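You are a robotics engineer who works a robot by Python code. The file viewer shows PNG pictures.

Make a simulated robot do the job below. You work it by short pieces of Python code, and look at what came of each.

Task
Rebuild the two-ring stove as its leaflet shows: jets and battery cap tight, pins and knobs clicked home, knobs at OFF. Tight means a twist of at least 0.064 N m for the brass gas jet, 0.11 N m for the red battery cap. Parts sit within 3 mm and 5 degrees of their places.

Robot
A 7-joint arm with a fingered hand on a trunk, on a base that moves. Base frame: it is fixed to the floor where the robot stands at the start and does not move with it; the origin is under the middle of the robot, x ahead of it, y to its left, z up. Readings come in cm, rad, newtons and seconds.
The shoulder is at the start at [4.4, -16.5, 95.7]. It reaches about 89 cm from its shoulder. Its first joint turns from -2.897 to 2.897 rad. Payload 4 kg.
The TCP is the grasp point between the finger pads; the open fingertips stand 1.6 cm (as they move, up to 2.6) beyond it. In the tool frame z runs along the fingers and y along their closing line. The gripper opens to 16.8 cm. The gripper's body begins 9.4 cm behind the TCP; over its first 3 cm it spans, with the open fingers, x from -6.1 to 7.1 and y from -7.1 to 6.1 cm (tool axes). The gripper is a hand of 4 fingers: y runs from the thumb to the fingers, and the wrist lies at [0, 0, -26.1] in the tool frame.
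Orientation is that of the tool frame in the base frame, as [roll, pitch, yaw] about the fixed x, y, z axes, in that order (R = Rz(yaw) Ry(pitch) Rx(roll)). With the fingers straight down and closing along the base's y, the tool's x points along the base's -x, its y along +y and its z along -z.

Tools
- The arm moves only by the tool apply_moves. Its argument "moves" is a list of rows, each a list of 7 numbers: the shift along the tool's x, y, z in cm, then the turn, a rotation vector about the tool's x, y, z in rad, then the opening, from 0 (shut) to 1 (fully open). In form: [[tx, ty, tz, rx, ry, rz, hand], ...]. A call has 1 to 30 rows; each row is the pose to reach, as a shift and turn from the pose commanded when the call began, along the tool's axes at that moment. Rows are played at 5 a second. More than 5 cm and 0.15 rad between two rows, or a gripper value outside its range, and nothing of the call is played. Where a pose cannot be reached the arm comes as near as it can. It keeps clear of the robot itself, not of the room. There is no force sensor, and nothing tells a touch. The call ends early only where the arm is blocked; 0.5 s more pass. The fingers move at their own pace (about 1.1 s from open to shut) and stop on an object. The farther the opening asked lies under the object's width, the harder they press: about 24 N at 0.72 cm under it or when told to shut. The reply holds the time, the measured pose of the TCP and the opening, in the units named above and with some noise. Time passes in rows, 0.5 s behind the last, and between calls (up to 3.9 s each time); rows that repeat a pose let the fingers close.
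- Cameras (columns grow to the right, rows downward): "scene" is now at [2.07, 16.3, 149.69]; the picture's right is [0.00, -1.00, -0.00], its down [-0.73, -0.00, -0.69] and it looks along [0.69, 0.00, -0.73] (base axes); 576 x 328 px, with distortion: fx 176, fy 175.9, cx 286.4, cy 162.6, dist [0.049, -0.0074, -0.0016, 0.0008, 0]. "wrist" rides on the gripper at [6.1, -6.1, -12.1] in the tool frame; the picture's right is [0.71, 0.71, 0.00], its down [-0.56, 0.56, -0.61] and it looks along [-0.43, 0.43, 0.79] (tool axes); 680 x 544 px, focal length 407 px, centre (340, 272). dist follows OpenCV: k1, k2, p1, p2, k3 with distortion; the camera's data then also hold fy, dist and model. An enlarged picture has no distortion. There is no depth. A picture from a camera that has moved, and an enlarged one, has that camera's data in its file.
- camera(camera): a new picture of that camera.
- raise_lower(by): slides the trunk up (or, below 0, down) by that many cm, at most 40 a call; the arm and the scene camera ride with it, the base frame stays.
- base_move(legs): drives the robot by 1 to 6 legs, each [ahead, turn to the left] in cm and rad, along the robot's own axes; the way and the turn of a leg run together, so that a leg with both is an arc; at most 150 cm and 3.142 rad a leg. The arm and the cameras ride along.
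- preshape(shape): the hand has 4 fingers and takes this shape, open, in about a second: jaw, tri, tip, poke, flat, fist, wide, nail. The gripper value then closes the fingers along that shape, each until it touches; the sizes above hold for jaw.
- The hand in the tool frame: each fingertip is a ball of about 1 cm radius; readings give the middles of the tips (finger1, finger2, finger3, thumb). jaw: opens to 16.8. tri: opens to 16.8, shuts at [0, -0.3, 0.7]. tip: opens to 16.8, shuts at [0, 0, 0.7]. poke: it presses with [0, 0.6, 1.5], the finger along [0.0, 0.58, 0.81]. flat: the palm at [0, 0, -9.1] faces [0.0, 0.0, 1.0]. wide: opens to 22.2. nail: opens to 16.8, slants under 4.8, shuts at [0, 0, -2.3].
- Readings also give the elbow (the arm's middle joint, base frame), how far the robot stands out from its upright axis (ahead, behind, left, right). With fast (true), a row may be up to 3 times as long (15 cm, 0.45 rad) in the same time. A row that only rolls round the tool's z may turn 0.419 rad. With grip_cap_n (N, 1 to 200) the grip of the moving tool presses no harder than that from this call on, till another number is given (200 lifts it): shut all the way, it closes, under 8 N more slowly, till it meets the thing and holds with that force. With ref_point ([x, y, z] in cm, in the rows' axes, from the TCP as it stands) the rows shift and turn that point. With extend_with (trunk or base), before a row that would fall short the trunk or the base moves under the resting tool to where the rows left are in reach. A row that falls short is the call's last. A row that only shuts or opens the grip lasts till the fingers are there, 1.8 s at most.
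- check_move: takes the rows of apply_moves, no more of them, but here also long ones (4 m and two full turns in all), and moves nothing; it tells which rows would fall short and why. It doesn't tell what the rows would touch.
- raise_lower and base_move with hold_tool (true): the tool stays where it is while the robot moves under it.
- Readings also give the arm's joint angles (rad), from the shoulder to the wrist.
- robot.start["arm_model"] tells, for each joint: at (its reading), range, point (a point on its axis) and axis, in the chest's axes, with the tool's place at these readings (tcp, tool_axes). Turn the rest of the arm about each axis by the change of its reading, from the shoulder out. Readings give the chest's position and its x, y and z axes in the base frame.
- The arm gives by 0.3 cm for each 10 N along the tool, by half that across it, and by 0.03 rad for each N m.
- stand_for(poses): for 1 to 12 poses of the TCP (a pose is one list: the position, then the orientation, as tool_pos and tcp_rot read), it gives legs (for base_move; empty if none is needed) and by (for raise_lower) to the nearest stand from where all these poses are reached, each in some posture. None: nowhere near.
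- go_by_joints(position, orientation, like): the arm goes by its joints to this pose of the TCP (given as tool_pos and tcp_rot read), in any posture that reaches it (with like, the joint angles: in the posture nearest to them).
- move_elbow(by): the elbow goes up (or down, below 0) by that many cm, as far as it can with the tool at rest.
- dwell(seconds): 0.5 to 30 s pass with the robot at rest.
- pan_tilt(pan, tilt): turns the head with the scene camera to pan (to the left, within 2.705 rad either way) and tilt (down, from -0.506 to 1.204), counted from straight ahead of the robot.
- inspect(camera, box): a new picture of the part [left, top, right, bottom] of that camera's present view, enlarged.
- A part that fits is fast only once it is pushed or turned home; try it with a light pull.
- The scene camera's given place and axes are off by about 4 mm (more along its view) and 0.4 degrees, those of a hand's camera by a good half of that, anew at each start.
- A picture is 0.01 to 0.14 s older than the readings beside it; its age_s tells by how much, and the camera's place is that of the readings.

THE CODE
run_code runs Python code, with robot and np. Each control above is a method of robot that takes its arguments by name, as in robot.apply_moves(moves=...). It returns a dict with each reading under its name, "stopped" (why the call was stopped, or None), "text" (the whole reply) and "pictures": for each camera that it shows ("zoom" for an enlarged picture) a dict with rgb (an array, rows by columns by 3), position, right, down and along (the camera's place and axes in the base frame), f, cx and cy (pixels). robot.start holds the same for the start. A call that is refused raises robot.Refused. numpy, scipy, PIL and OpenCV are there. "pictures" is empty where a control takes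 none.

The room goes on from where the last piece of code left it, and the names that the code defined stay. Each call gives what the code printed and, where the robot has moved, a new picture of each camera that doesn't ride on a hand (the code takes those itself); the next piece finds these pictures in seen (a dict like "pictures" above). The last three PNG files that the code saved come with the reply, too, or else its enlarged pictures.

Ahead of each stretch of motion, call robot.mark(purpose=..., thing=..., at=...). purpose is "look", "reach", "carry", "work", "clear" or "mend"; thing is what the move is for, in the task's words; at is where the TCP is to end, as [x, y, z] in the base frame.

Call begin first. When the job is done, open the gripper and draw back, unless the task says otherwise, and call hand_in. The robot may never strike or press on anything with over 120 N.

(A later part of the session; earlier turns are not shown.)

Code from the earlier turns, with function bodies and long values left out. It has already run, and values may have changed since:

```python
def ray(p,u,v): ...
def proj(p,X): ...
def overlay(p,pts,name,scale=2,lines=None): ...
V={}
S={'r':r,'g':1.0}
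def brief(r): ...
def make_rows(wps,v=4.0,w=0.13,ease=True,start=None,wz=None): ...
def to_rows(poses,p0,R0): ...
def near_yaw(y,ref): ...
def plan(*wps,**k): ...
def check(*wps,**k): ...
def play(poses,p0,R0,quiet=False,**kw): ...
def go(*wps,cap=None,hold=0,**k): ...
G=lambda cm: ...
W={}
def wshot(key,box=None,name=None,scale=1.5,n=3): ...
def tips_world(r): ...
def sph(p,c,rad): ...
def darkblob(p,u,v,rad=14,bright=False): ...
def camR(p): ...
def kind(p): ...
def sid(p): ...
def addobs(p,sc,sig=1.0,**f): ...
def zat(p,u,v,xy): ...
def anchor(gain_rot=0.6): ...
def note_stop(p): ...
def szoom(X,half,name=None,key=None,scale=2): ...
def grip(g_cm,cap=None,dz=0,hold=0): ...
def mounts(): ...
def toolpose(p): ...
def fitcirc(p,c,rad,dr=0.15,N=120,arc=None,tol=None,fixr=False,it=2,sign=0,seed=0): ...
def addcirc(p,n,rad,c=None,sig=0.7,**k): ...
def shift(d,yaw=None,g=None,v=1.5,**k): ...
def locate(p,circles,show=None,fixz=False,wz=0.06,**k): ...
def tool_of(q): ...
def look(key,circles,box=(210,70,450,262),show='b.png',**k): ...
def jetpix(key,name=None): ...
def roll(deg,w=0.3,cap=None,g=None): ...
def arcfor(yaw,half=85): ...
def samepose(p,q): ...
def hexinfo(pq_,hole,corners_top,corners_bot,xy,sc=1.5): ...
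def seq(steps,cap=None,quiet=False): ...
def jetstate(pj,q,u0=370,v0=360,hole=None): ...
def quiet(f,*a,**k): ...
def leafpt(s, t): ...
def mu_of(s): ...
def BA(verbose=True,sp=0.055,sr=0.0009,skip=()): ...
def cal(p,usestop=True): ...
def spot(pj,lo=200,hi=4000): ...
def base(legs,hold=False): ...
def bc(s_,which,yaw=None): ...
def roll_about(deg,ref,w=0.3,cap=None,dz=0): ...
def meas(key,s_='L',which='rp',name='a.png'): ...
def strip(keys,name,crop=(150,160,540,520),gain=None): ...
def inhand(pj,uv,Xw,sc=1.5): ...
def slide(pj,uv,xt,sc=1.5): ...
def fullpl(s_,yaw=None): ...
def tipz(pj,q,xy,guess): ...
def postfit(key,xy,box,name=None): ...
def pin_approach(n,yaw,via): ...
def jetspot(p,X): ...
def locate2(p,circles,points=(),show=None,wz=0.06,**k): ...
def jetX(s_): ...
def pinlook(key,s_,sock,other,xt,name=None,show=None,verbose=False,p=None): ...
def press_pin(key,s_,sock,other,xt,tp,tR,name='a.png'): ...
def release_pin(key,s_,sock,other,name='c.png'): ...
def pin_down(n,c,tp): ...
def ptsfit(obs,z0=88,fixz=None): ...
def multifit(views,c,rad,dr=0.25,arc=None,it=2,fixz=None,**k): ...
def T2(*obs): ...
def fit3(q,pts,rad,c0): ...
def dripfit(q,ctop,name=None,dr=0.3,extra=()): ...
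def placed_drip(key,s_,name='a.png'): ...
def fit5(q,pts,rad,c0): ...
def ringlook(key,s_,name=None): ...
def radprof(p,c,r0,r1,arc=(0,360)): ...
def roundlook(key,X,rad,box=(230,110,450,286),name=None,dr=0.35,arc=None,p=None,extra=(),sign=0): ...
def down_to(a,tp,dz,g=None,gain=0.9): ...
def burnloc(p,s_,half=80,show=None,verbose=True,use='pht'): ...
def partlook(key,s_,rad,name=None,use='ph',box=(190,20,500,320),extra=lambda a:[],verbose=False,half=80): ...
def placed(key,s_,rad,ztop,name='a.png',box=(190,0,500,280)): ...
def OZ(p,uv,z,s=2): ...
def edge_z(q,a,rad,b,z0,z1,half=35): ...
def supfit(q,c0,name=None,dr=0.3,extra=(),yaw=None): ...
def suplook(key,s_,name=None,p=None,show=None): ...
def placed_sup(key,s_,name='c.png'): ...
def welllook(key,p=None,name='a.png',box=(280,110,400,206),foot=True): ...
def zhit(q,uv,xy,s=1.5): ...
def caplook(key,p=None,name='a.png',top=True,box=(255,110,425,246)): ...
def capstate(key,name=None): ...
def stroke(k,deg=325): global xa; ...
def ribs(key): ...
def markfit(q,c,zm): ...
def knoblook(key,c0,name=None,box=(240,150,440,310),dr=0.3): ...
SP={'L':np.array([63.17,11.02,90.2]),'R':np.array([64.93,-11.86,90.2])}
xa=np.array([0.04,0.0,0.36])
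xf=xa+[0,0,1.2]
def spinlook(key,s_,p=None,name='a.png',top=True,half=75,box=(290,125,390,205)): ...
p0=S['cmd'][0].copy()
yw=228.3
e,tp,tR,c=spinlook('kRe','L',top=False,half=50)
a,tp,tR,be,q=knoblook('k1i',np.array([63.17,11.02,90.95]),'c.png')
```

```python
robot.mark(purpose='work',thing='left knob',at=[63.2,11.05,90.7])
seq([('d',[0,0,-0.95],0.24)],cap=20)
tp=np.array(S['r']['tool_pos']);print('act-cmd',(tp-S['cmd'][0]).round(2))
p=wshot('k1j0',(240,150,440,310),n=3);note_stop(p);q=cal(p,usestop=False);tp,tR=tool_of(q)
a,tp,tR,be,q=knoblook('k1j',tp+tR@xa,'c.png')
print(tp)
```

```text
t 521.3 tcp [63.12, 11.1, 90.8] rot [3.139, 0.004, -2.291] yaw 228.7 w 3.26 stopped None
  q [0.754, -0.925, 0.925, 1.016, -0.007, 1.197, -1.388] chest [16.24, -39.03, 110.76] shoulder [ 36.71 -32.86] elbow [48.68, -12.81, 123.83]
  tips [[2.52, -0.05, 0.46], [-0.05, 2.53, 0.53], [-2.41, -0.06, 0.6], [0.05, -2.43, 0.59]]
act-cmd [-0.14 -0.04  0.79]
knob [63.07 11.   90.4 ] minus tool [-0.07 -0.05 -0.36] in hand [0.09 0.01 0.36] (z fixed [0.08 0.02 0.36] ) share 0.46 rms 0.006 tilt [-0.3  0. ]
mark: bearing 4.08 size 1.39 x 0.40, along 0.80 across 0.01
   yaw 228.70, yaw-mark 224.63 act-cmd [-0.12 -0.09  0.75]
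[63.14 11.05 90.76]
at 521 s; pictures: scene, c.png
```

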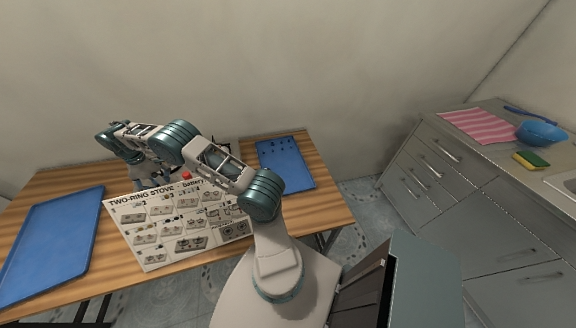

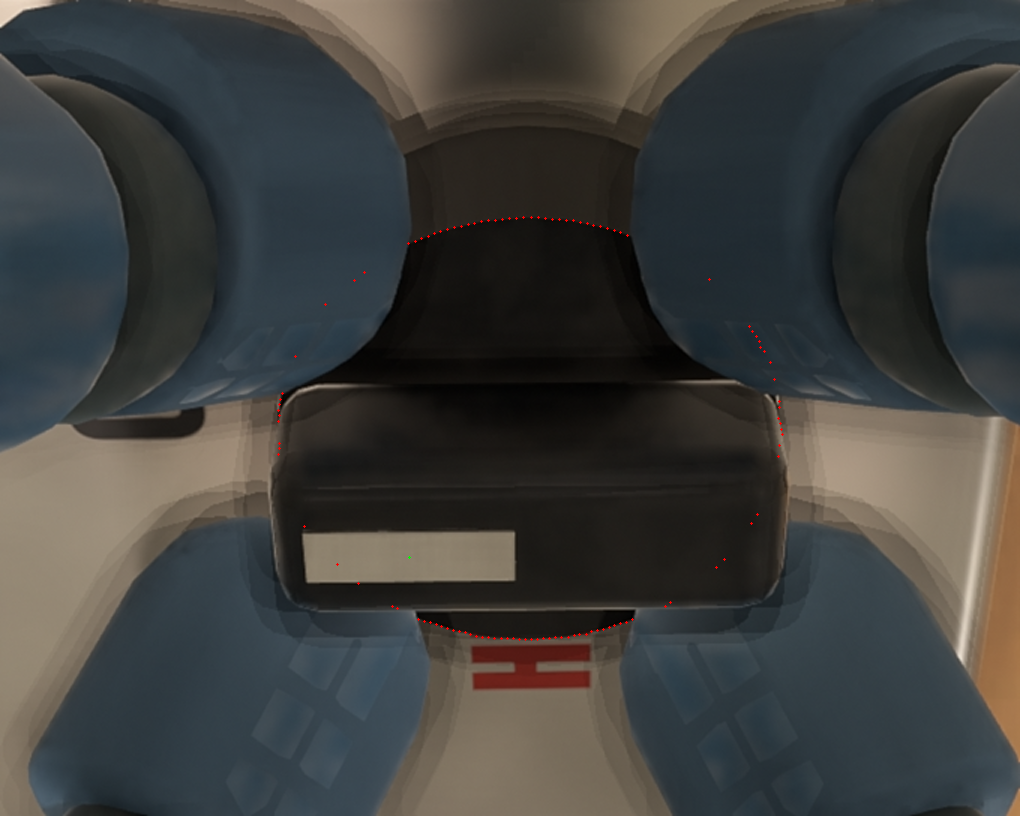

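```python
seq([('d',[0,0,-0.2],0.2)],quiet=True)
p=wshot('k1k0',(240,150,440,310),n=3);note_stop(p);q=cal(p,usestop=False);tp,tR=tool_of(q)
a,tp,tR,be,q=knoblook('k1k',tp+tR@xa,None)
seq([('d',[0,0,0.75],0.4)],quiet=True)
seq([('d',[0,0,0.45],0.15)],cap=4)
p=wshot('k1l0',(240,150,440,310),n=3);note_stop(p);q=cal(p,usestop=False);tp,tR=tool_of(q)
a,tp,tR,be,q=knoblook('k1l',tp+tR@xa,'c.png');print(tp)
```

```text
knob [63.08 10.98 90.51] minus tool [-0.06 -0.04 -0.34] in hand [0.07 0.02 0.34] (z fixed [0.06 0.03 0.36] ) share 0.47 rms 0.006 tilt [ 0. -0.]
mark: bearing 4.11 size 1.39 x 0.40, along 0.80 across 0.00
   yaw 228.45, yaw-mark 224.34 act-cmd [-0.12 -0.13  1.04]
t 524.0 tcp [63.13, 11.12, 91.29] rot [3.138, 0.001, -2.295] yaw 228.5 w 3.15 stopped None
  q [0.747, -0.92, 0.913, 1.019, -0.007, 1.21, -1.384] chest [16.3, -38.92, 110.82] shoulder [ 36.75 -32.64] elbow [48.73, -12.88, 124.1]
  tips [[2.23, 0.01, 0.43], [0.01, 2.0, 0.48], [-2.08, -0.01, 0.36], [0.08, -2.26, 0.45]]
knob [63.17 10.92 91.05] minus tool [ 0.01 -0.2  -0.22] in hand [ 0.15 -0.14  0.22] (z fixed [ 0.08 -0.08  0.36] ) share 0.28 rms 0.009 tilt [-0.2 -0.2]
mark: bearing 4.12 size 1.33 x 0.39, along 0.75 across -0.35
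   yaw 228.52, yaw-mark 224.40 act-cmd [-0.1  -0.02  0.26]
[63.16 11.12 91.27]
at 524 s; pictures: scene, c.png
```

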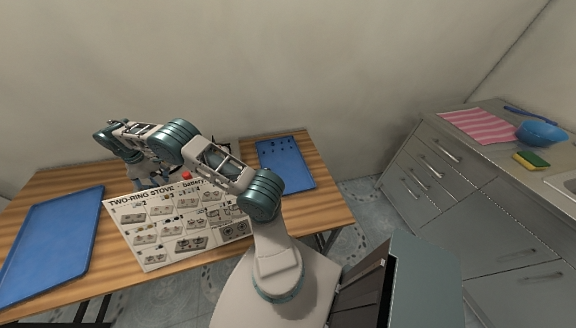

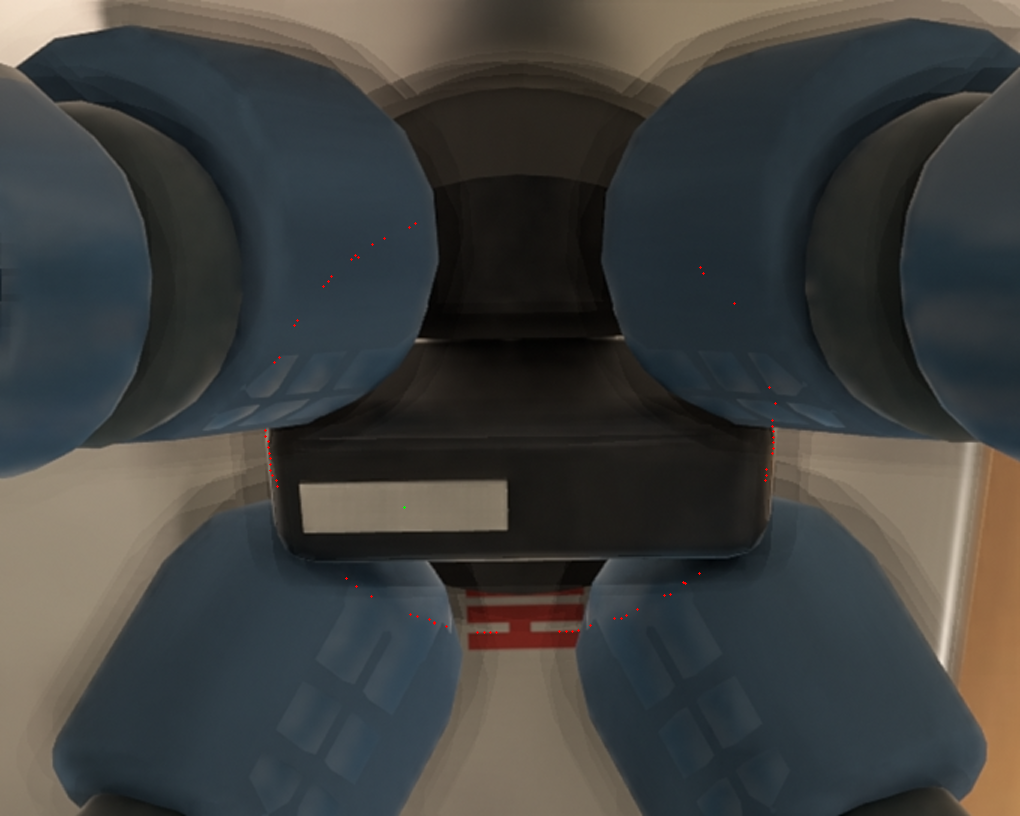

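```python
a,tp,tR,be,q=knoblook('k1m',np.array([63.15,11.02,90.42]),'c.png',dr=0.15)
for k in ['k1j','k1k','k1l','k1m']:
    q_=cal(W[k],usestop=False);print(k,tool_of(q_)[0].round(2),end=' ');markfit(q_,np.array([63.15,11.02,90.4]),91.75)
```

```text
knob [63.24 10.94 90.55] minus tool [ 0.08 -0.18 -0.72] in hand [ 0.08 -0.18  0.72] (z fixed [ 0.02 -0.13  0.85] ) share 0.40 rms 0.008 tilt [-0.1 -0.1]
mark: bearing 3.97 size 1.38 x 0.40, along 0.71 across -0.01
   yaw 228.52, yaw-mark 224.55 act-cmd [-0.1  -0.02  0.26]
k1j [63.14 11.05 90.76] mark: bearing 4.06 size 1.39 x 0.40, along 0.72 across -0.02
k1k [63.14 11.02 90.85] mark: bearing 4.08 size 1.40 x 0.41, along 0.74 across 0.03
k1l [63.16 11.12 91.27] mark: bearing 4.04 size 1.40 x 0.40, along 0.80 across 0.00
k1m [63.16 11.12 91.27] mark: bearing 4.04 size 1.40 x 0.40, along 0.80 across 0.00
at 524 s; pictures: c.png
```

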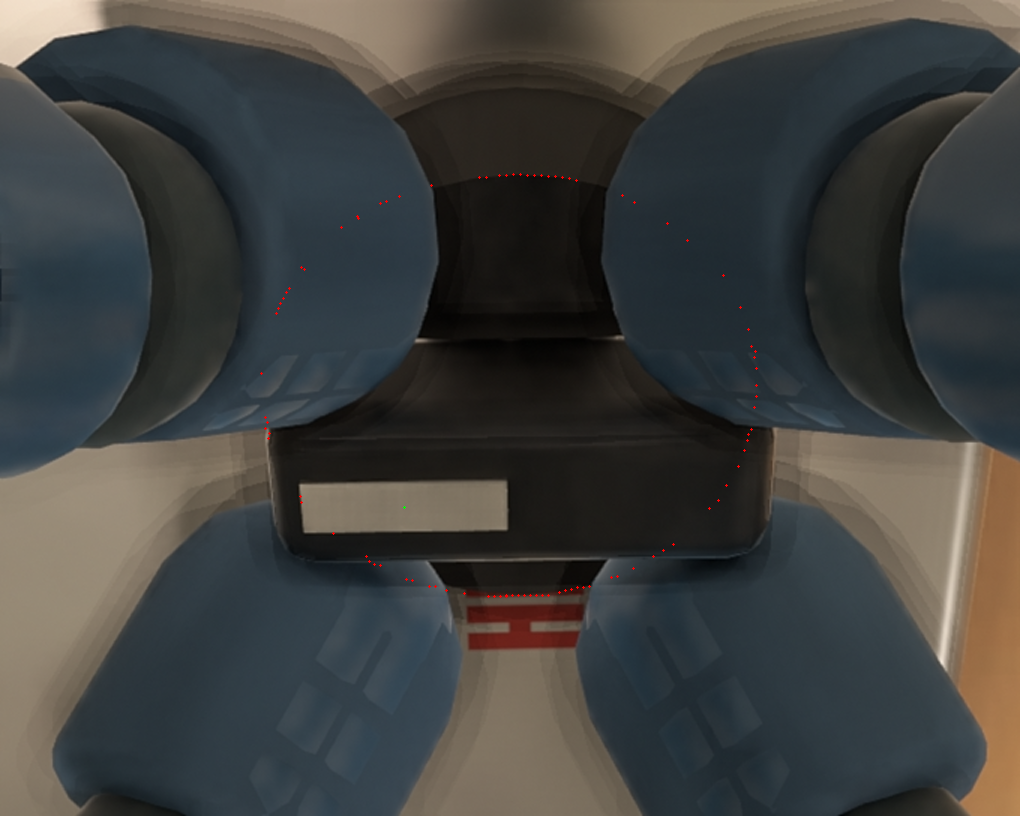

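```python
robot.mark(purpose='clear',thing='left knob',at=[63.6,10.6,99.3])
p0=S['cmd'][0].copy()
seq([('g',4.3)],quiet=True)
go((p0+[0,0,3.5],228.3,G(4.3)),(np.array([63.7,10.6,99.0]),228.5,G(4.3)),v=3)
brief(S['r'])
p=wshot('k1n',None,'a.png',1.5);note_stop(p);q=cal(p,usestop=False)
uv=proj(q,np.array([[63.17,11.02,90.4]]))[0];print(uv)
box=(int(uv[0]-90),int(max(0,uv[1]-72)),int(uv[0]+90),int(max(0,uv[1]-72))+144)
a,tp,tR,be,q=knoblook('k1o',np.array([63.17,11.02,90.42]),'c.png',box=box,dr=0.2)
```

```text
t 526.5 tcp [63.56, 10.61, 99.05] rot [3.138, 0.001, -2.295] yaw 228.5 w 4.41 stopped None
  q [0.7, -0.848, 0.801, 0.93, -0.023, 1.407, -1.395] chest [16.28, -38.79, 110.7] shoulder [ 36.63 -31.74] elbow [48.11, -14.19, 126.11]
  tips [[3.06, -0.09, 0.67], [0.02, 3.13, 0.63], [-2.94, 0.02, 0.57], [0.03, -3.1, 0.58]]
t 526.5 tcp [63.56, 10.61, 99.05] rot [3.138, 0.001, -2.295] yaw 228.5 w 4.41 stopped None
  q [0.7, -0.848, 0.801, 0.93, -0.023, 1.407, -1.395] chest [16.28, -38.79, 110.7] shoulder [ 36.63 -31.74] elbow [48.11, -14.19, 126.11]
  tips [[3.06, -0.09, 0.67], [0.02, 3.13, 0.63], [-2.94, 0.02, 0.57], [0.03, -3.1, 0.58]]
[346.55 157.89]
knob [63.04 10.99 90.44] minus tool [-0.45  0.4  -8.68] in hand [0.02 0.56 8.68] (z fixed [0.02 0.57 8.69] ) share 0.81 rms 0.005 tilt [-0.1 -0.1]
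mark: bearing 4.04 size 1.40 x 0.40, along 0.79 across 0.00
   yaw 228.51, yaw-mark 224.47 act-cmd [-0.21 -0.    0.11]
at 527 s; pictures: scene, a.png, c.png
```

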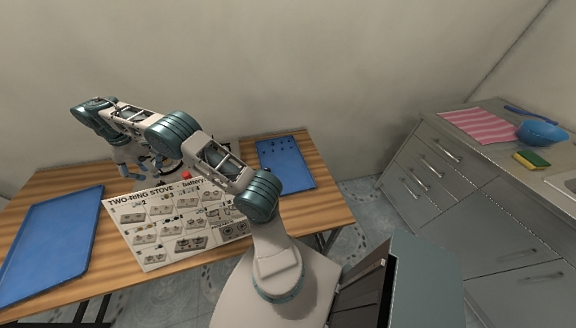

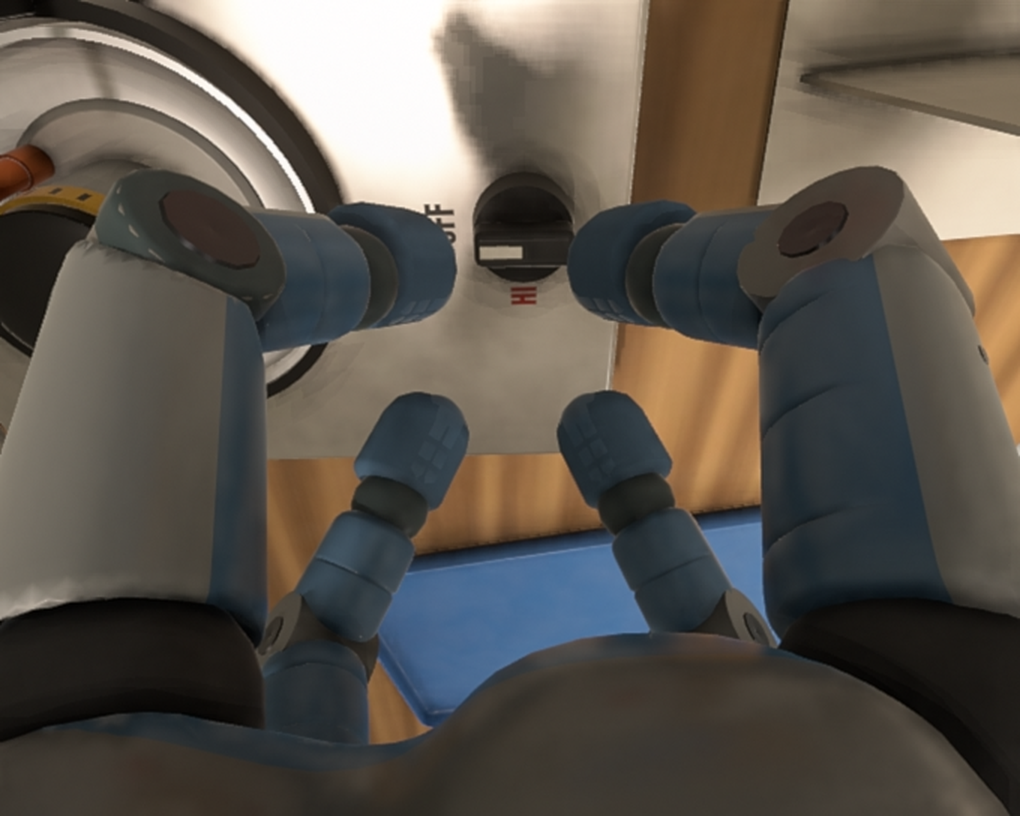

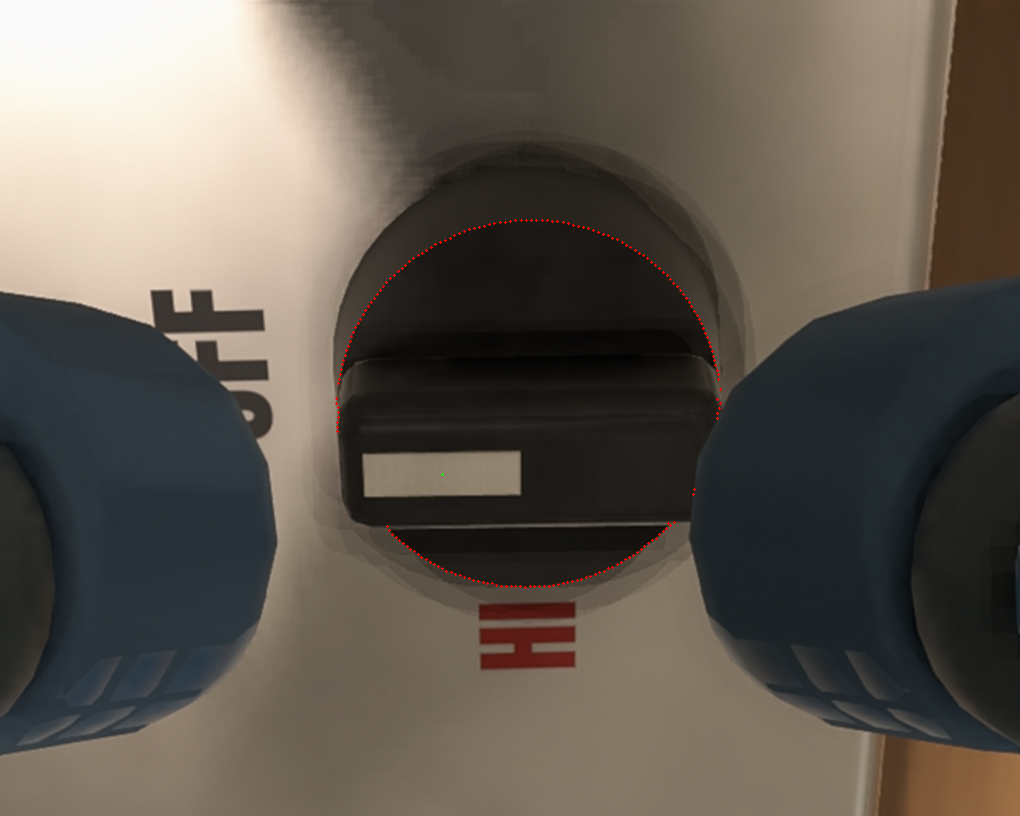

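```python
szoom(np.array([69.5,-36.2,82.1]),5,'b.png','k2s')
wps=[(np.array([66.0,-4,99.6]),229,G(4.3)),(np.array([68.6,-27,99.0]),230,G(4.3)),(np.array([69.5,-35.4,93.5]),230,G(4.3)),(np.array([69.5,-36.2,87.0]),230,G(4.3))]
check(*wps)
```

```text
15 every row is in reach
fingertips at the last pose, as now bent (base frame): [[67.5, -38.5, 86.3], [67.1, -34.2, 86.3], [71.4, -33.9, 86.4], [71.8, -38.2, 86.4]]
at 527 s; pictures: scene, b.png
```

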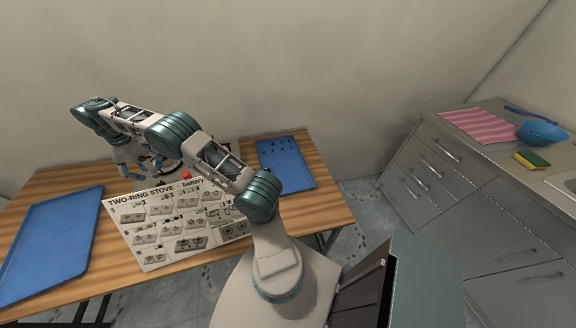

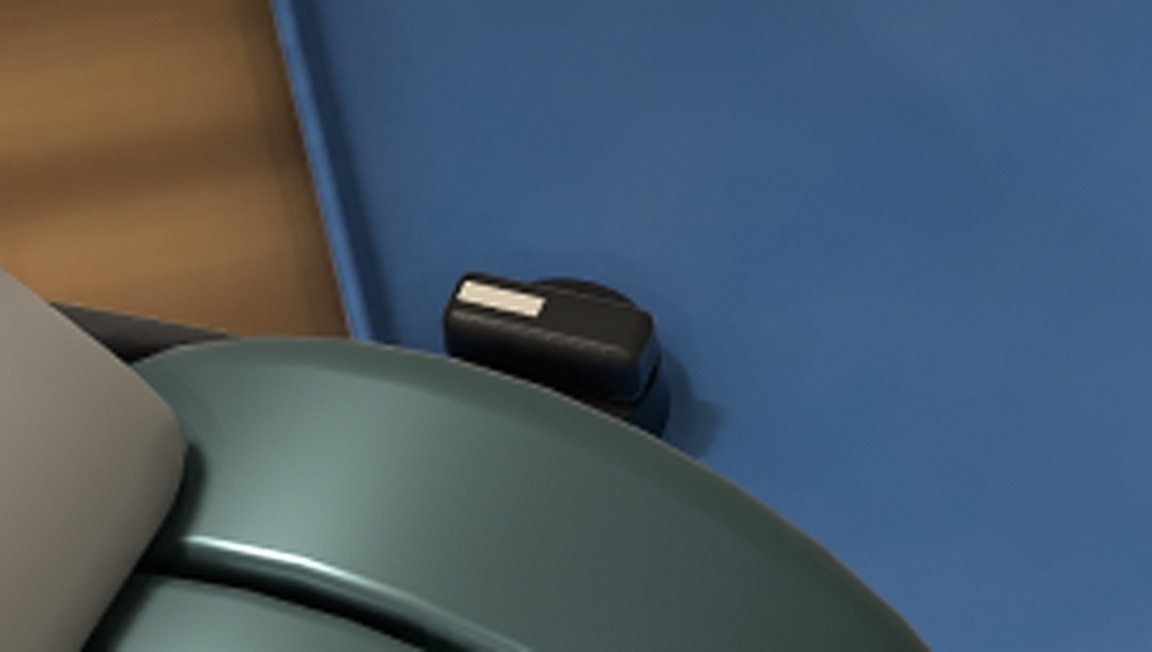

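```python
robot.mark(purpose='reach',thing='right knob',at=[69.5,-36.2,82.5])
go(*wps)
p=wshot('k2a0',None,'a.png',1.5);note_stop(p)
a,tp,tR,be,q=knoblook('k2a',np.array([69.5,-36.2,82.15]),'c.png',box=(250,125,430,269),dr=0.6)
```

```text
t 530.0 tcp [69.5, -36.38, 87.17] rot [3.139, 0.004, -2.271] yaw 229.9 w 4.43 stopped None
  q [1.733, -1.152, 0.569, 1.777, -0.003, 0.794, -2.169] chest [16.27, -38.8, 110.73] shoulder [ 30.78 -47.07] elbow [47.34, -42.33, 131.13]
  tips [[3.06, -0.09, 0.67], [0.02, 3.13, 0.63], [-2.94, 0.02, 0.57], [0.03, -3.1, 0.58]]
knob [ 69.36 -36.02  82.06] minus tool [-0.13  0.32 -5.12] in hand [-0.15  0.31  5.12] (z fixed [-0.11  0.27  5.03] ) share 0.73 rms 0.005 tilt [ 0.1 -0.5]
mark: bearing 63.50 size 1.39 x 0.40, along 0.79 across 0.00
   yaw 229.98, yaw-mark 166.49 act-cmd [-0.01 -0.14  0.18]
at 530 s; pictures: scene, a.png, c.png
```

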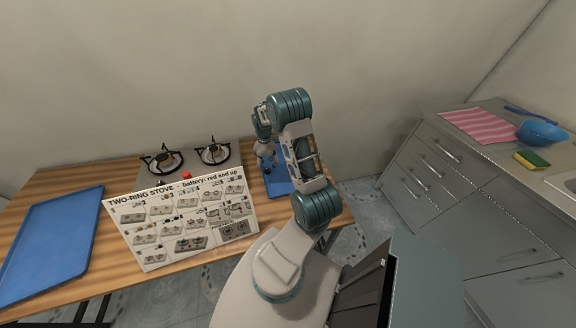

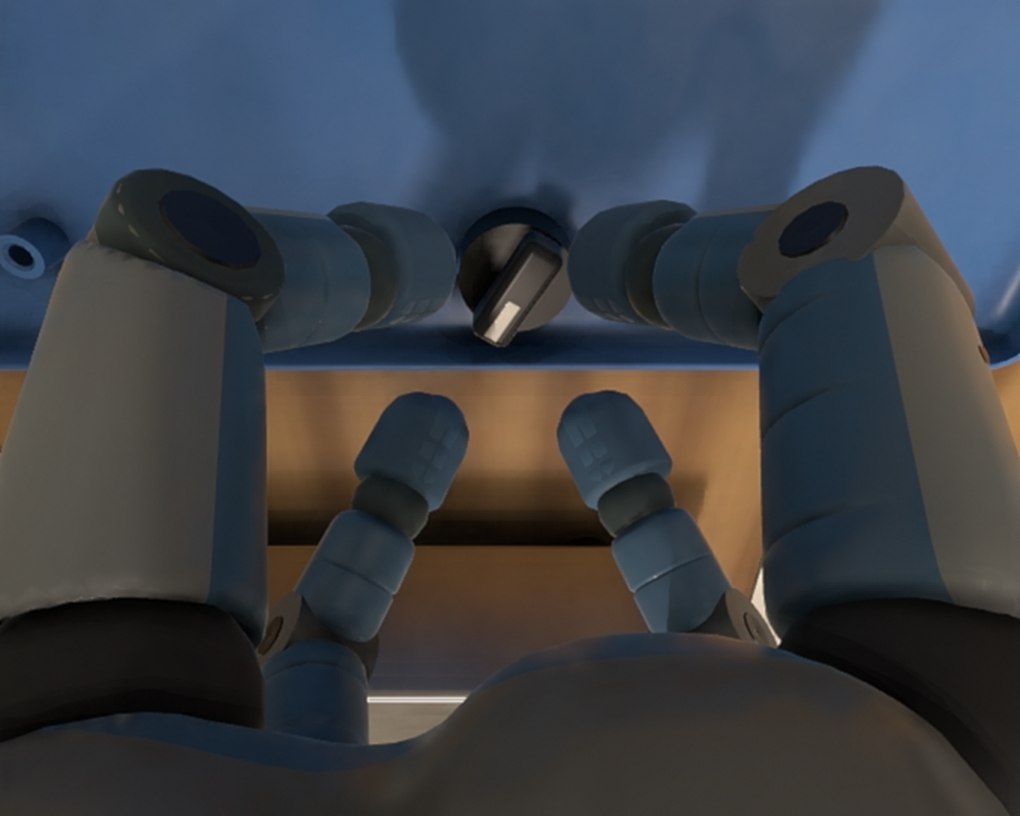

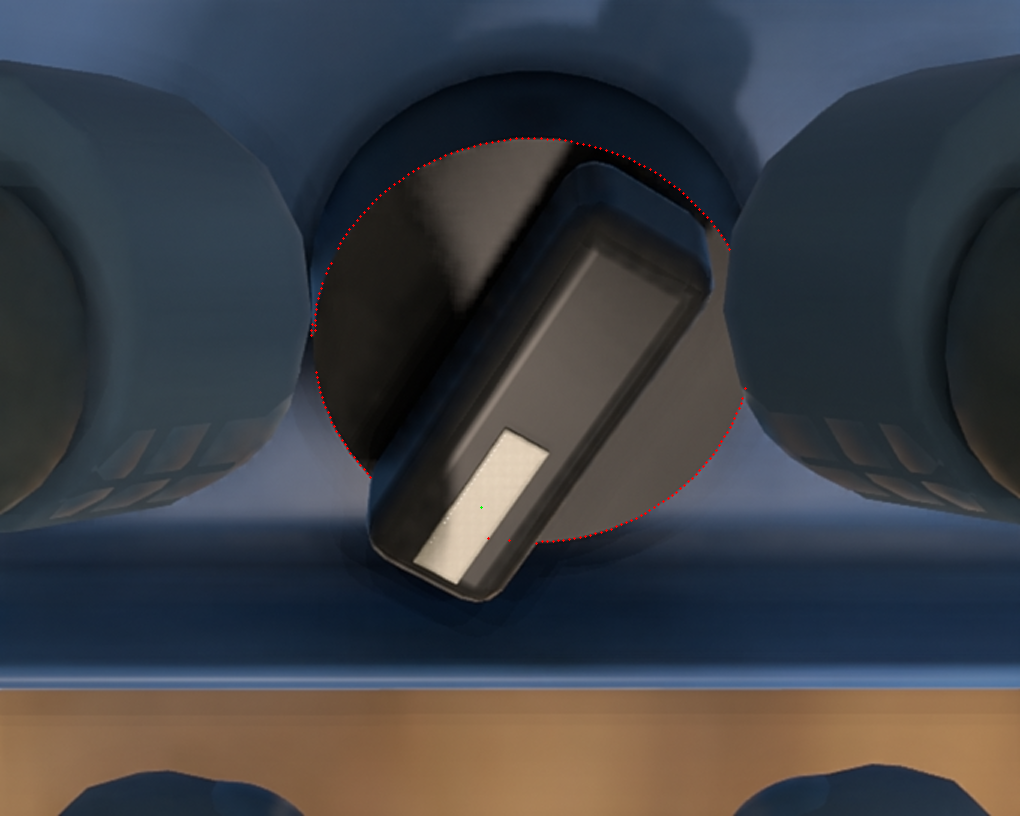

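```python
q=cal(W['k2a'],usestop=False);print(q['rgb'].shape)
n=np.array([np.cos(np.radians(95)),np.sin(np.radians(95))])
col=q['rgb'][:,int(700/1.5)].astype(int)
for v in range(335,470,4): print(v,col[v],[round(float((zhit(q,(700/1.5,v),z)[:2]-a[:2])@n),2) for z in (80.86,81.5,82.2)])
szoom(np.array([69.4,-36.0,86]),22,'b.png','k2s2')
```

```text
(544, 680, 3)
335 [ 91  99 118] [116.23, 116.84, 117.52]
339 [ 85  95 115] [116.22, 116.84, 117.52]
343 [ 70  83 104] [116.22, 116.84, 117.51]
347 [61 74 97] [116.22, 116.84, 117.51]
351 [54 67 88] [116.22, 116.84, 117.51]
355 [49 61 77] [116.22, 116.84, 117.51]
359 [48 58 74] [116.22, 116.83, 117.51]
363 [45 55 71] [116.22, 116.83, 117.51]
367 [38 49 65] [116.22, 116.83, 117.51]
371 [31 42 59] [116.21, 116.83, 117.5]
375 [26 38 54] [116.21, 116.83, 117.5]
379 [25 38 54] [116.21, 116.83, 117.5]
383 [24 39 58] [116.21, 116.83, 117.5]
387 [26 40 59] [116.21, 116.83, 117.5]
391 [25 40 59] [116.21, 116.82, 117.5]
395 [23 38 58] [116.21, 116.82, 117.5]
399 [21 36 56] [116.21, 116.82, 117.5]
403 [18 34 54] [116.2, 116.82, 117.49]
407 [19 35 56] [116.2, 116.82, 117.49]
411 [19 36 57] [116.2, 116.82, 117.49]
415 [21 37 59] [116.2, 116.82, 117.49]
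419 [21 38 59] [116.2, 116.82, 117.49]
423 [22 38 58] [116.2, 116.81, 117.49]
427 [21 39 60] [116.2, 116.81, 117.49]
431 [22 39 61] [116.2, 116.81, 117.48]
435 [25 42 62] [116.2, 116.81, 117.48]
439 [26 41 63] [116.19, 116.81, 117.48]
443 [39 57 83] [116.19, 116.81, 117.48]
447 [ 57  82 115] [116.19, 116.81, 117.48]
451 [ 85 107 141] [116.19, 116.81, 117.48]
455 [ 78 106 145] [116.19, 116.8, 117.48]
459 [120 114 119] [116.19, 116.8, 117.48]
463 [123  92  67] [116.19, 116.8, 117.47]
467 [126  94  68] [116.19, 116.8, 117.47]
at 530 s; pictures: b.png
```

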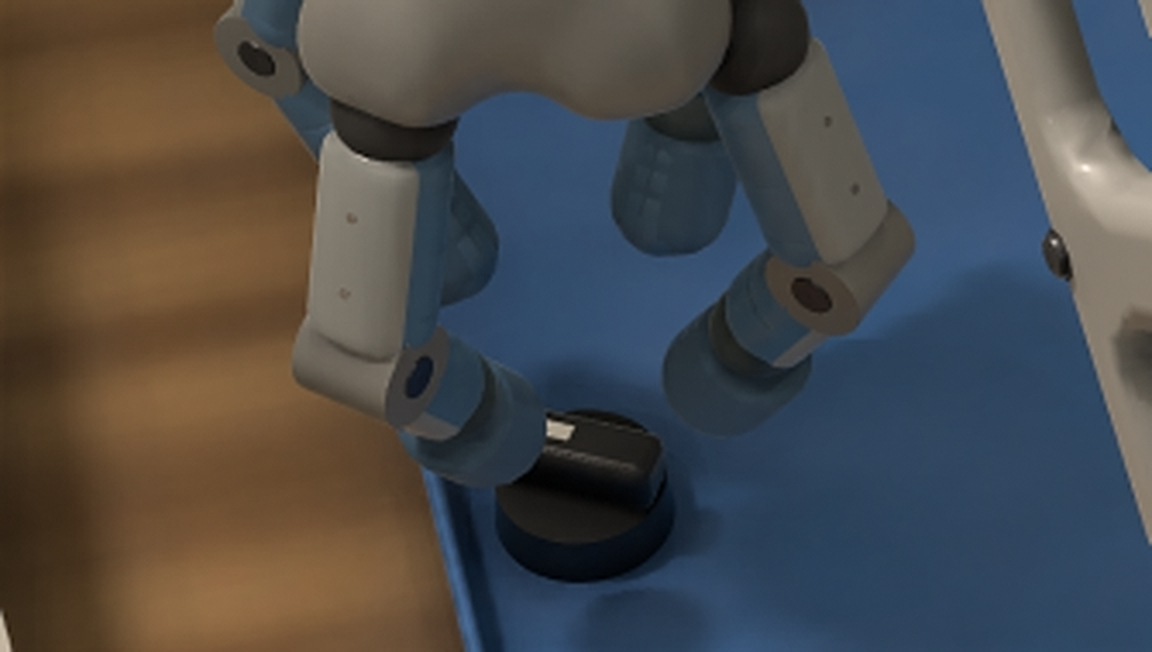

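```python
def phit(q,u,v,z):
    o,d=ray(q,u,v);return o+d*(z-o[2])/d[2]
for v in (345,372,446,452,459): print(v,[round(float((phit(q,700/1.5,v,z)[:2]-a[:2])@n),2) for z in (80.86,81.2,81.5,81.9,82.2)])
# rim top from the scene camera
s=V['k2s2']
for nm,uv in (('rim outer',(447/2,560/2)),('rim inner top',(458/2,560/2))):
    print(nm,[round(float((phit(s,uv[0],uv[1],z)[:2]-a[:2])@n),2) for z in (81.5,81.9,82.2,82.6)])
print('knob base centre via scene',[(phit(s,584/2,500/2,z)-a).round(2) for z in (82.06,)])
# near knuckles: rays from wrist and scene
w=cal(W['k2a0'],usestop=False);tp,tR=tool_of(w)
def tri2(q1,uv1,q2,uv2):
    o1,d1=ray(q1,*uv1);o2,d2=ray(q2,*uv2);d1=d1/np.linalg.norm(d1);d2=d2/np.linalg.norm(d2)
    t=np.linalg.lstsq(np.c_[d1,-d2],o2-o1,rcond=None)[0];return (o1+d1*t[0]+o2+d2*t[1])/2,np.linalg.norm(o1+d1*t[0]-o2-d2*t[1])
# knuckle side faces lie about 1 cm off the finger's plane
for nm,uv,ax in (('right in wrist pic',(812/1.5,230/1.5),0),('left in wrist pic',(208/1.5,228/1.5),1)):
    o,d=ray(w,*uv);ot=tR.T@(o-tp);dt=tR.T@d
    for off in (0.9,1.0,1.1):
        k=(1 if ax==0 else 0);tgt=(-off if ax==0 else off)
        for kk,tg in ((1,-off),(0,off)):
            t=(tg-ot[kk])/dt[kk]
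            if 0<t<14: print(nm,off,(ot+t*dt).round(2))
```

```text
345 [2.27, 2.07, 1.89, 1.66, 1.48]
372 [2.7, 2.49, 2.31, 2.06, 1.88]
446 [3.95, 3.71, 3.51, 3.24, 3.03]
452 [4.05, 3.82, 3.61, 3.34, 3.13]
459 [4.17, 3.94, 3.73, 3.45, 3.25]
rim outer [3.25, 3.27, 3.29, 3.31]
rim inner top [3.03, 3.05, 3.07, 3.09]
knob base centre via scene [array([-1.41,  0.13,  0.  ])]
right in wrist pic 0.9 [ 6.36 -0.9  -4.5 ]
right in wrist pic 1.0 [ 6.35 -1.   -4.66]
right in wrist pic 1.1 [ 6.34 -1.1  -4.81]
left in wrist pic 0.9 [ 0.9  -6.45 -4.47]
left in wrist pic 1.0 [ 1.   -6.44 -4.63]
left in wrist pic 1.1 [ 1.1  -6.42 -4.78]
at 530 s; pictures: none, as the robot has not moved
```

```python
K2=a.copy();print(K2,tp)
robot.mark(purpose='reach',thing='right knob',at=[69.36,-36.02,83.63])
p0=S['cmd'][0].copy();d=(K2-tp)
go((p0+[d[0]*0.5,d[1]*0.5,-0.5],214,G(3.1)),(p0+[d[0]*0.9,d[1]*0.9,-1.8],198.5,G(3.1)),v=1.5)
a,tp,tR,be,q=knoblook('k2b',K2,'c.png',box=(250,135,430,279),dr=0.25)
p=wshot('k2b0',None,'a.png',1.5)
```

```text
[ 69.36 -36.02  82.06] [ 69.49 -36.34  87.18]
t 531.4 tcp [69.29, -36.06, 85.14] rot [3.141, 0.003, -2.817] yaw 198.6 w 3.02 stopped None
  q [1.684, -1.105, 0.592, 1.827, -0.002, 0.719, -1.621] chest [16.29, -38.79, 110.73] shoulder [ 31.42 -46.53] elbow [48.27, -42.16, 130.52]
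  tips [[2.25, 0.01, 0.63], [0.01, 2.41, 0.55], [-2.34, -0.03, 0.62], [-0.02, -2.41, 0.71]]
knob [ 69.29 -36.    82.1 ] minus tool [ 0.04  0.02 -3.08] in hand [-0.03  0.    3.08] (z fixed [-0.05  0.02  3.12] ) share 0.50 rms 0.005 tilt [-0.2 -0.2]
mark: bearing 62.97 size 1.39 x 0.39, along 0.80 across 0.00
   yaw 198.59, yaw-mark 135.62 act-cmd [-0.13 -0.11 -0.03]
at 531 s; pictures: scene, c.png, a.png
```

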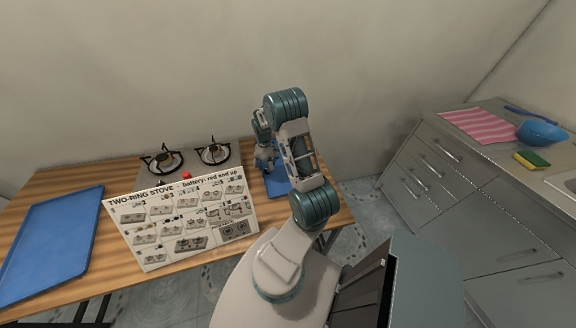

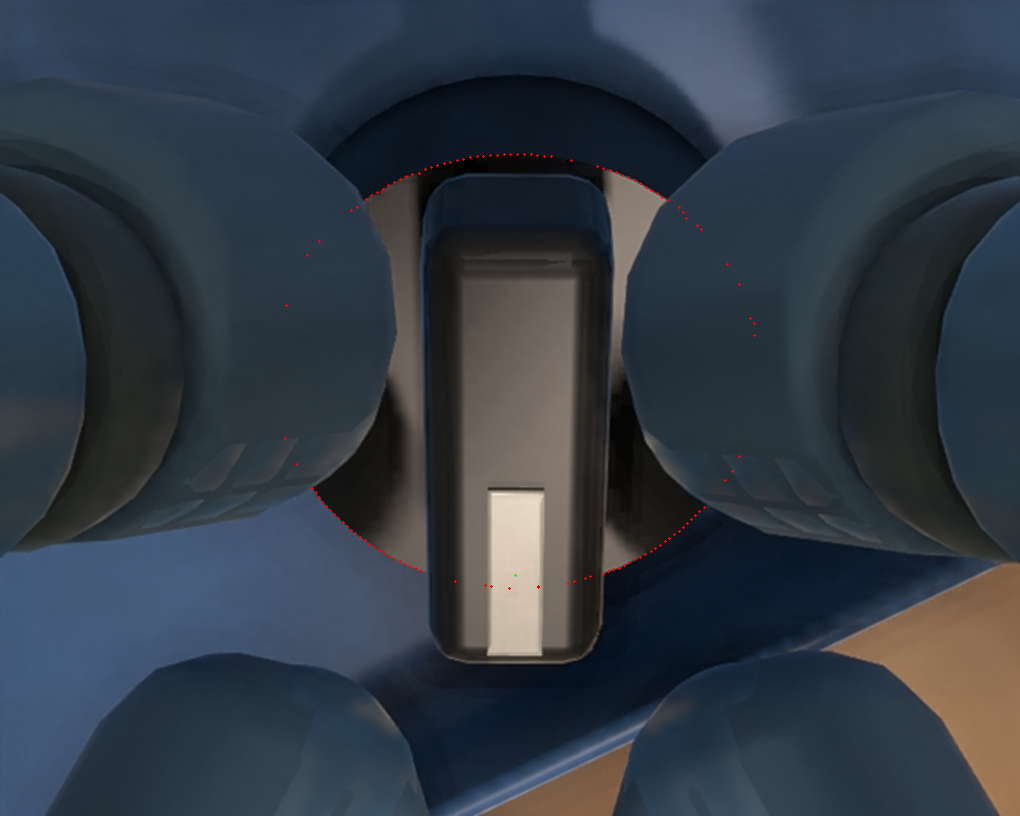

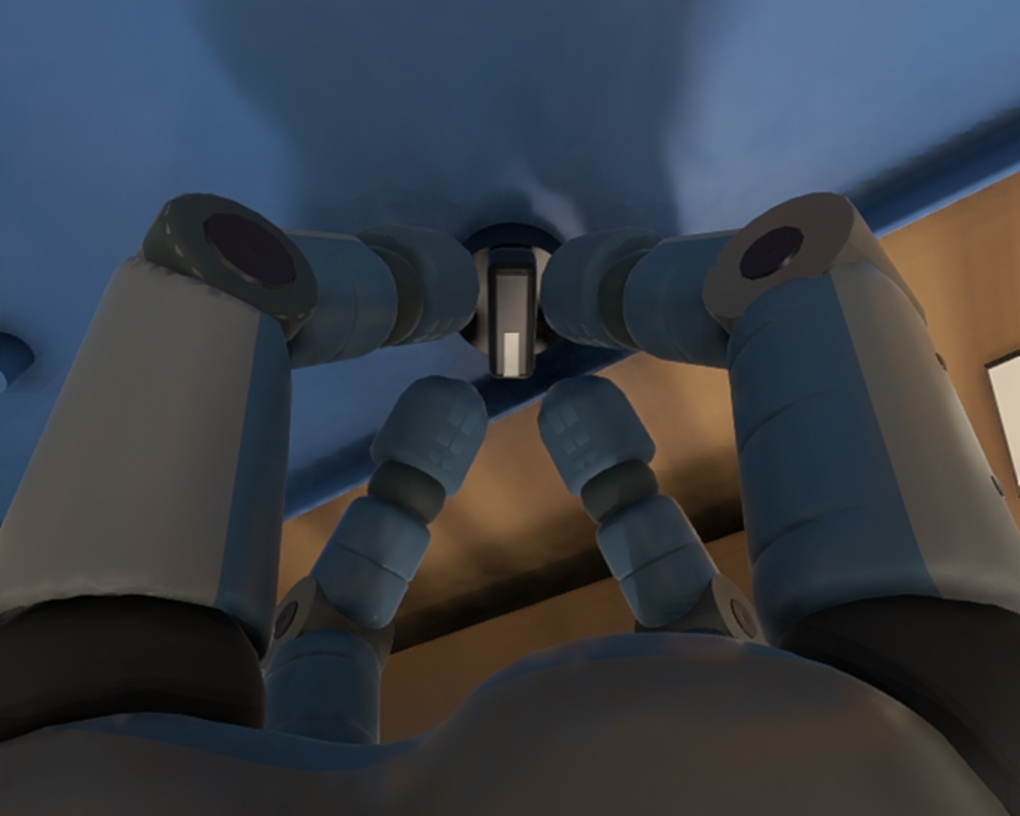

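```python
K2=a.copy()
p0=S['cmd'][0].copy();d=K2-tp
go((p0+[0.02,0.0,-0.3],198.2,G(3.45)),(p0+[0.02,0.0,d[2]+1.55],198.0,G(3.45)),v=0.6)
a,tp,tR,be,q=knoblook('k2c',K2,'c.png',box=(250,150,430,294),dr=0.2)
szoom(np.array([69.4,-36.0,83.5]),10,'b.png','k2s3')
```

```text
t 532.6 tcp [69.38, -36.01, 83.72] rot [3.139, 0.004, -2.823] yaw 198.3 w 3.5 stopped None
  q [1.677, -1.098, 0.63, 1.829, -0.002, 0.681, -1.614] chest [16.28, -38.8, 110.73] shoulder [ 31.49 -46.46] elbow [49.13, -41.45, 129.34]
  tips [[2.62, 0.03, 0.69], [0.03, 2.55, 0.61], [-2.66, 0.02, 0.68], [-0.04, -2.75, 0.65]]
knob [ 69.39 -36.01  82.13] minus tool [-0.02 -0.06 -1.57] in hand [ 0.04 -0.06  1.57] (z fixed [ 0.03 -0.04  1.6 ] ) share 0.65 rms 0.005 tilt [-0.  -0.1]
mark: bearing 62.86 size 1.39 x 0.40, along 0.81 across 0.00
   yaw 198.23, yaw-mark 135.37 act-cmd [ 0.01 -0.03  0.02]
at 533 s; pictures: scene, c.png, b.png
```

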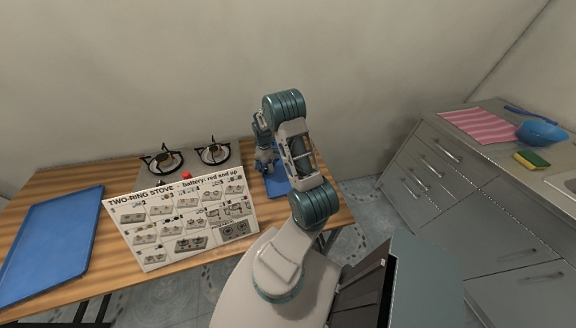

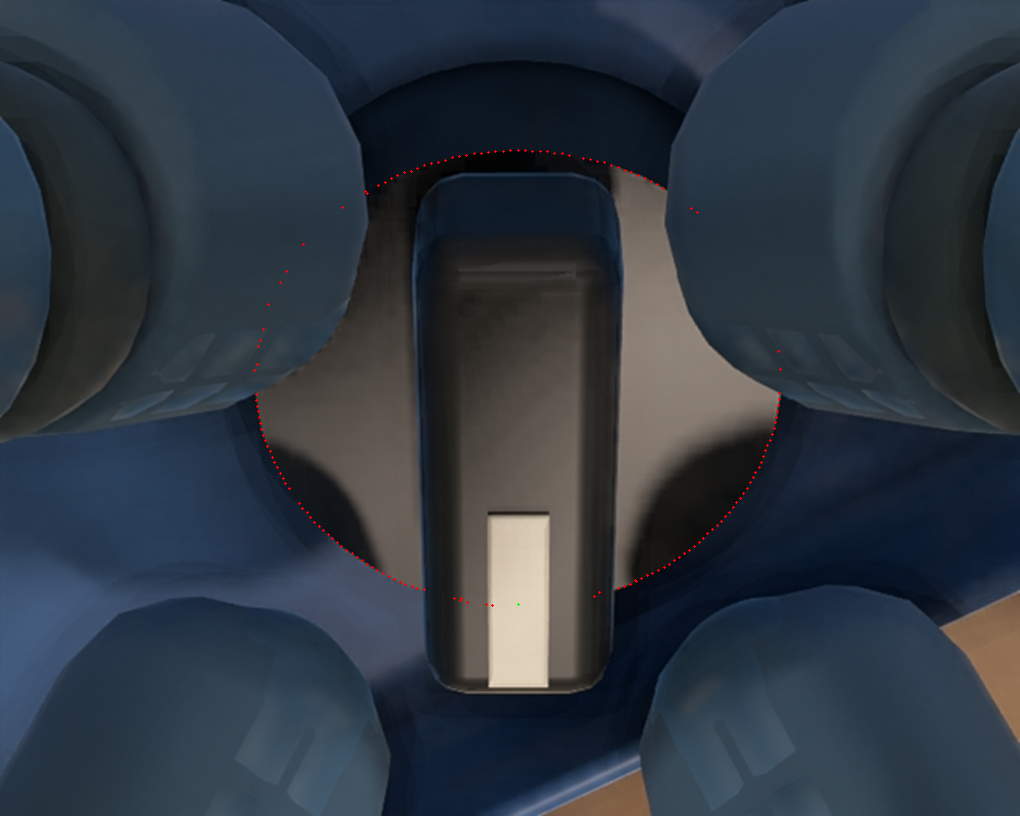

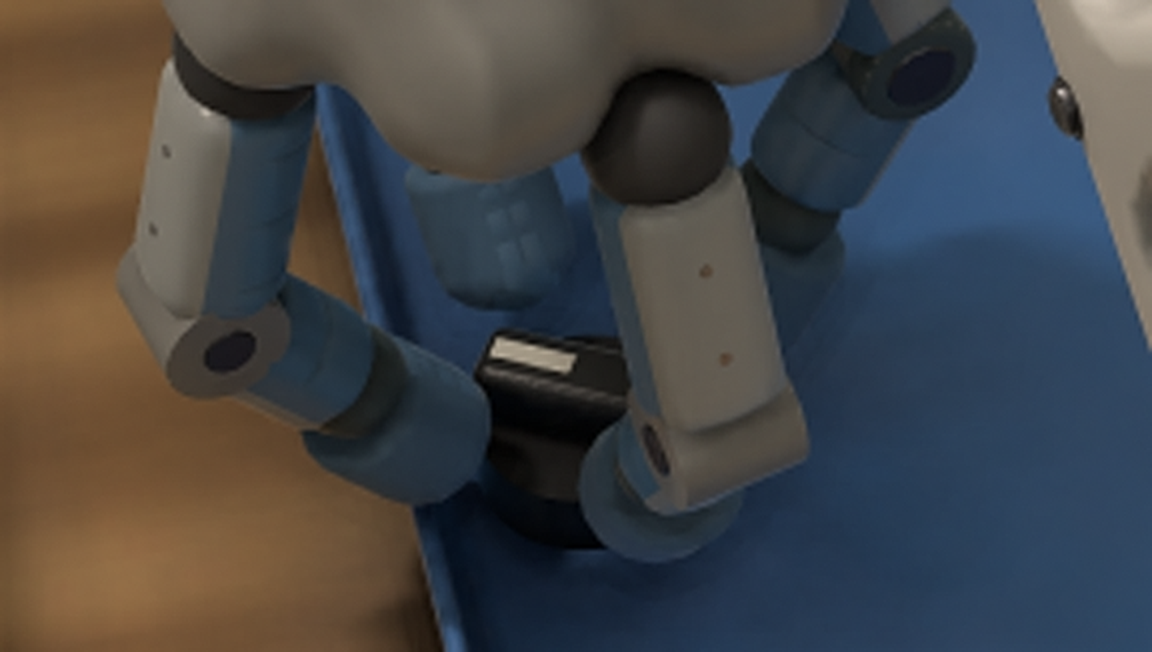

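```python
seq([('g',0)],cap=7)
p=wshot('k2d0',(250,150,430,294),n=3);note_stop(p);q=cal(p,usestop=False);tp,tR=tool_of(q)
a,tp,tR,be,q=knoblook('k2d',tp+tR@np.array([0,0,1.57]),'c.png',box=(250,150,430,294),dr=0.2)
```

```text
t 533.7 tcp [69.4, -36.02, 83.72] rot [3.139, 0.004, -2.823] yaw 198.3 w 2.31 stopped None
  q [1.677, -1.098, 0.63, 1.827, -0.002, 0.681, -1.614] chest [16.28, -38.79, 110.73] shoulder [ 31.49 -46.45] elbow [49.13, -41.45, 129.34]
  tips [[2.0, 0.01, 0.59], [0.03, 1.97, 0.6], [-2.03, 0.03, 0.58], [0.06, -1.87, 0.62]]
knob [ 69.5  -35.71  81.89] minus tool [ 0.06  0.24 -1.81] in hand [-0.13  0.21  1.81] (z fixed [-0.03  0.1   1.57] ) share 0.41 rms 0.008 tilt [-0.   0.1]
mark: bearing 62.76 size 1.41 x 0.39, along 0.74 across -0.04
   yaw 198.24, yaw-mark 135.48 act-cmd [ 0.03 -0.05  0.02]
at 534 s; pictures: scene, c.png
```

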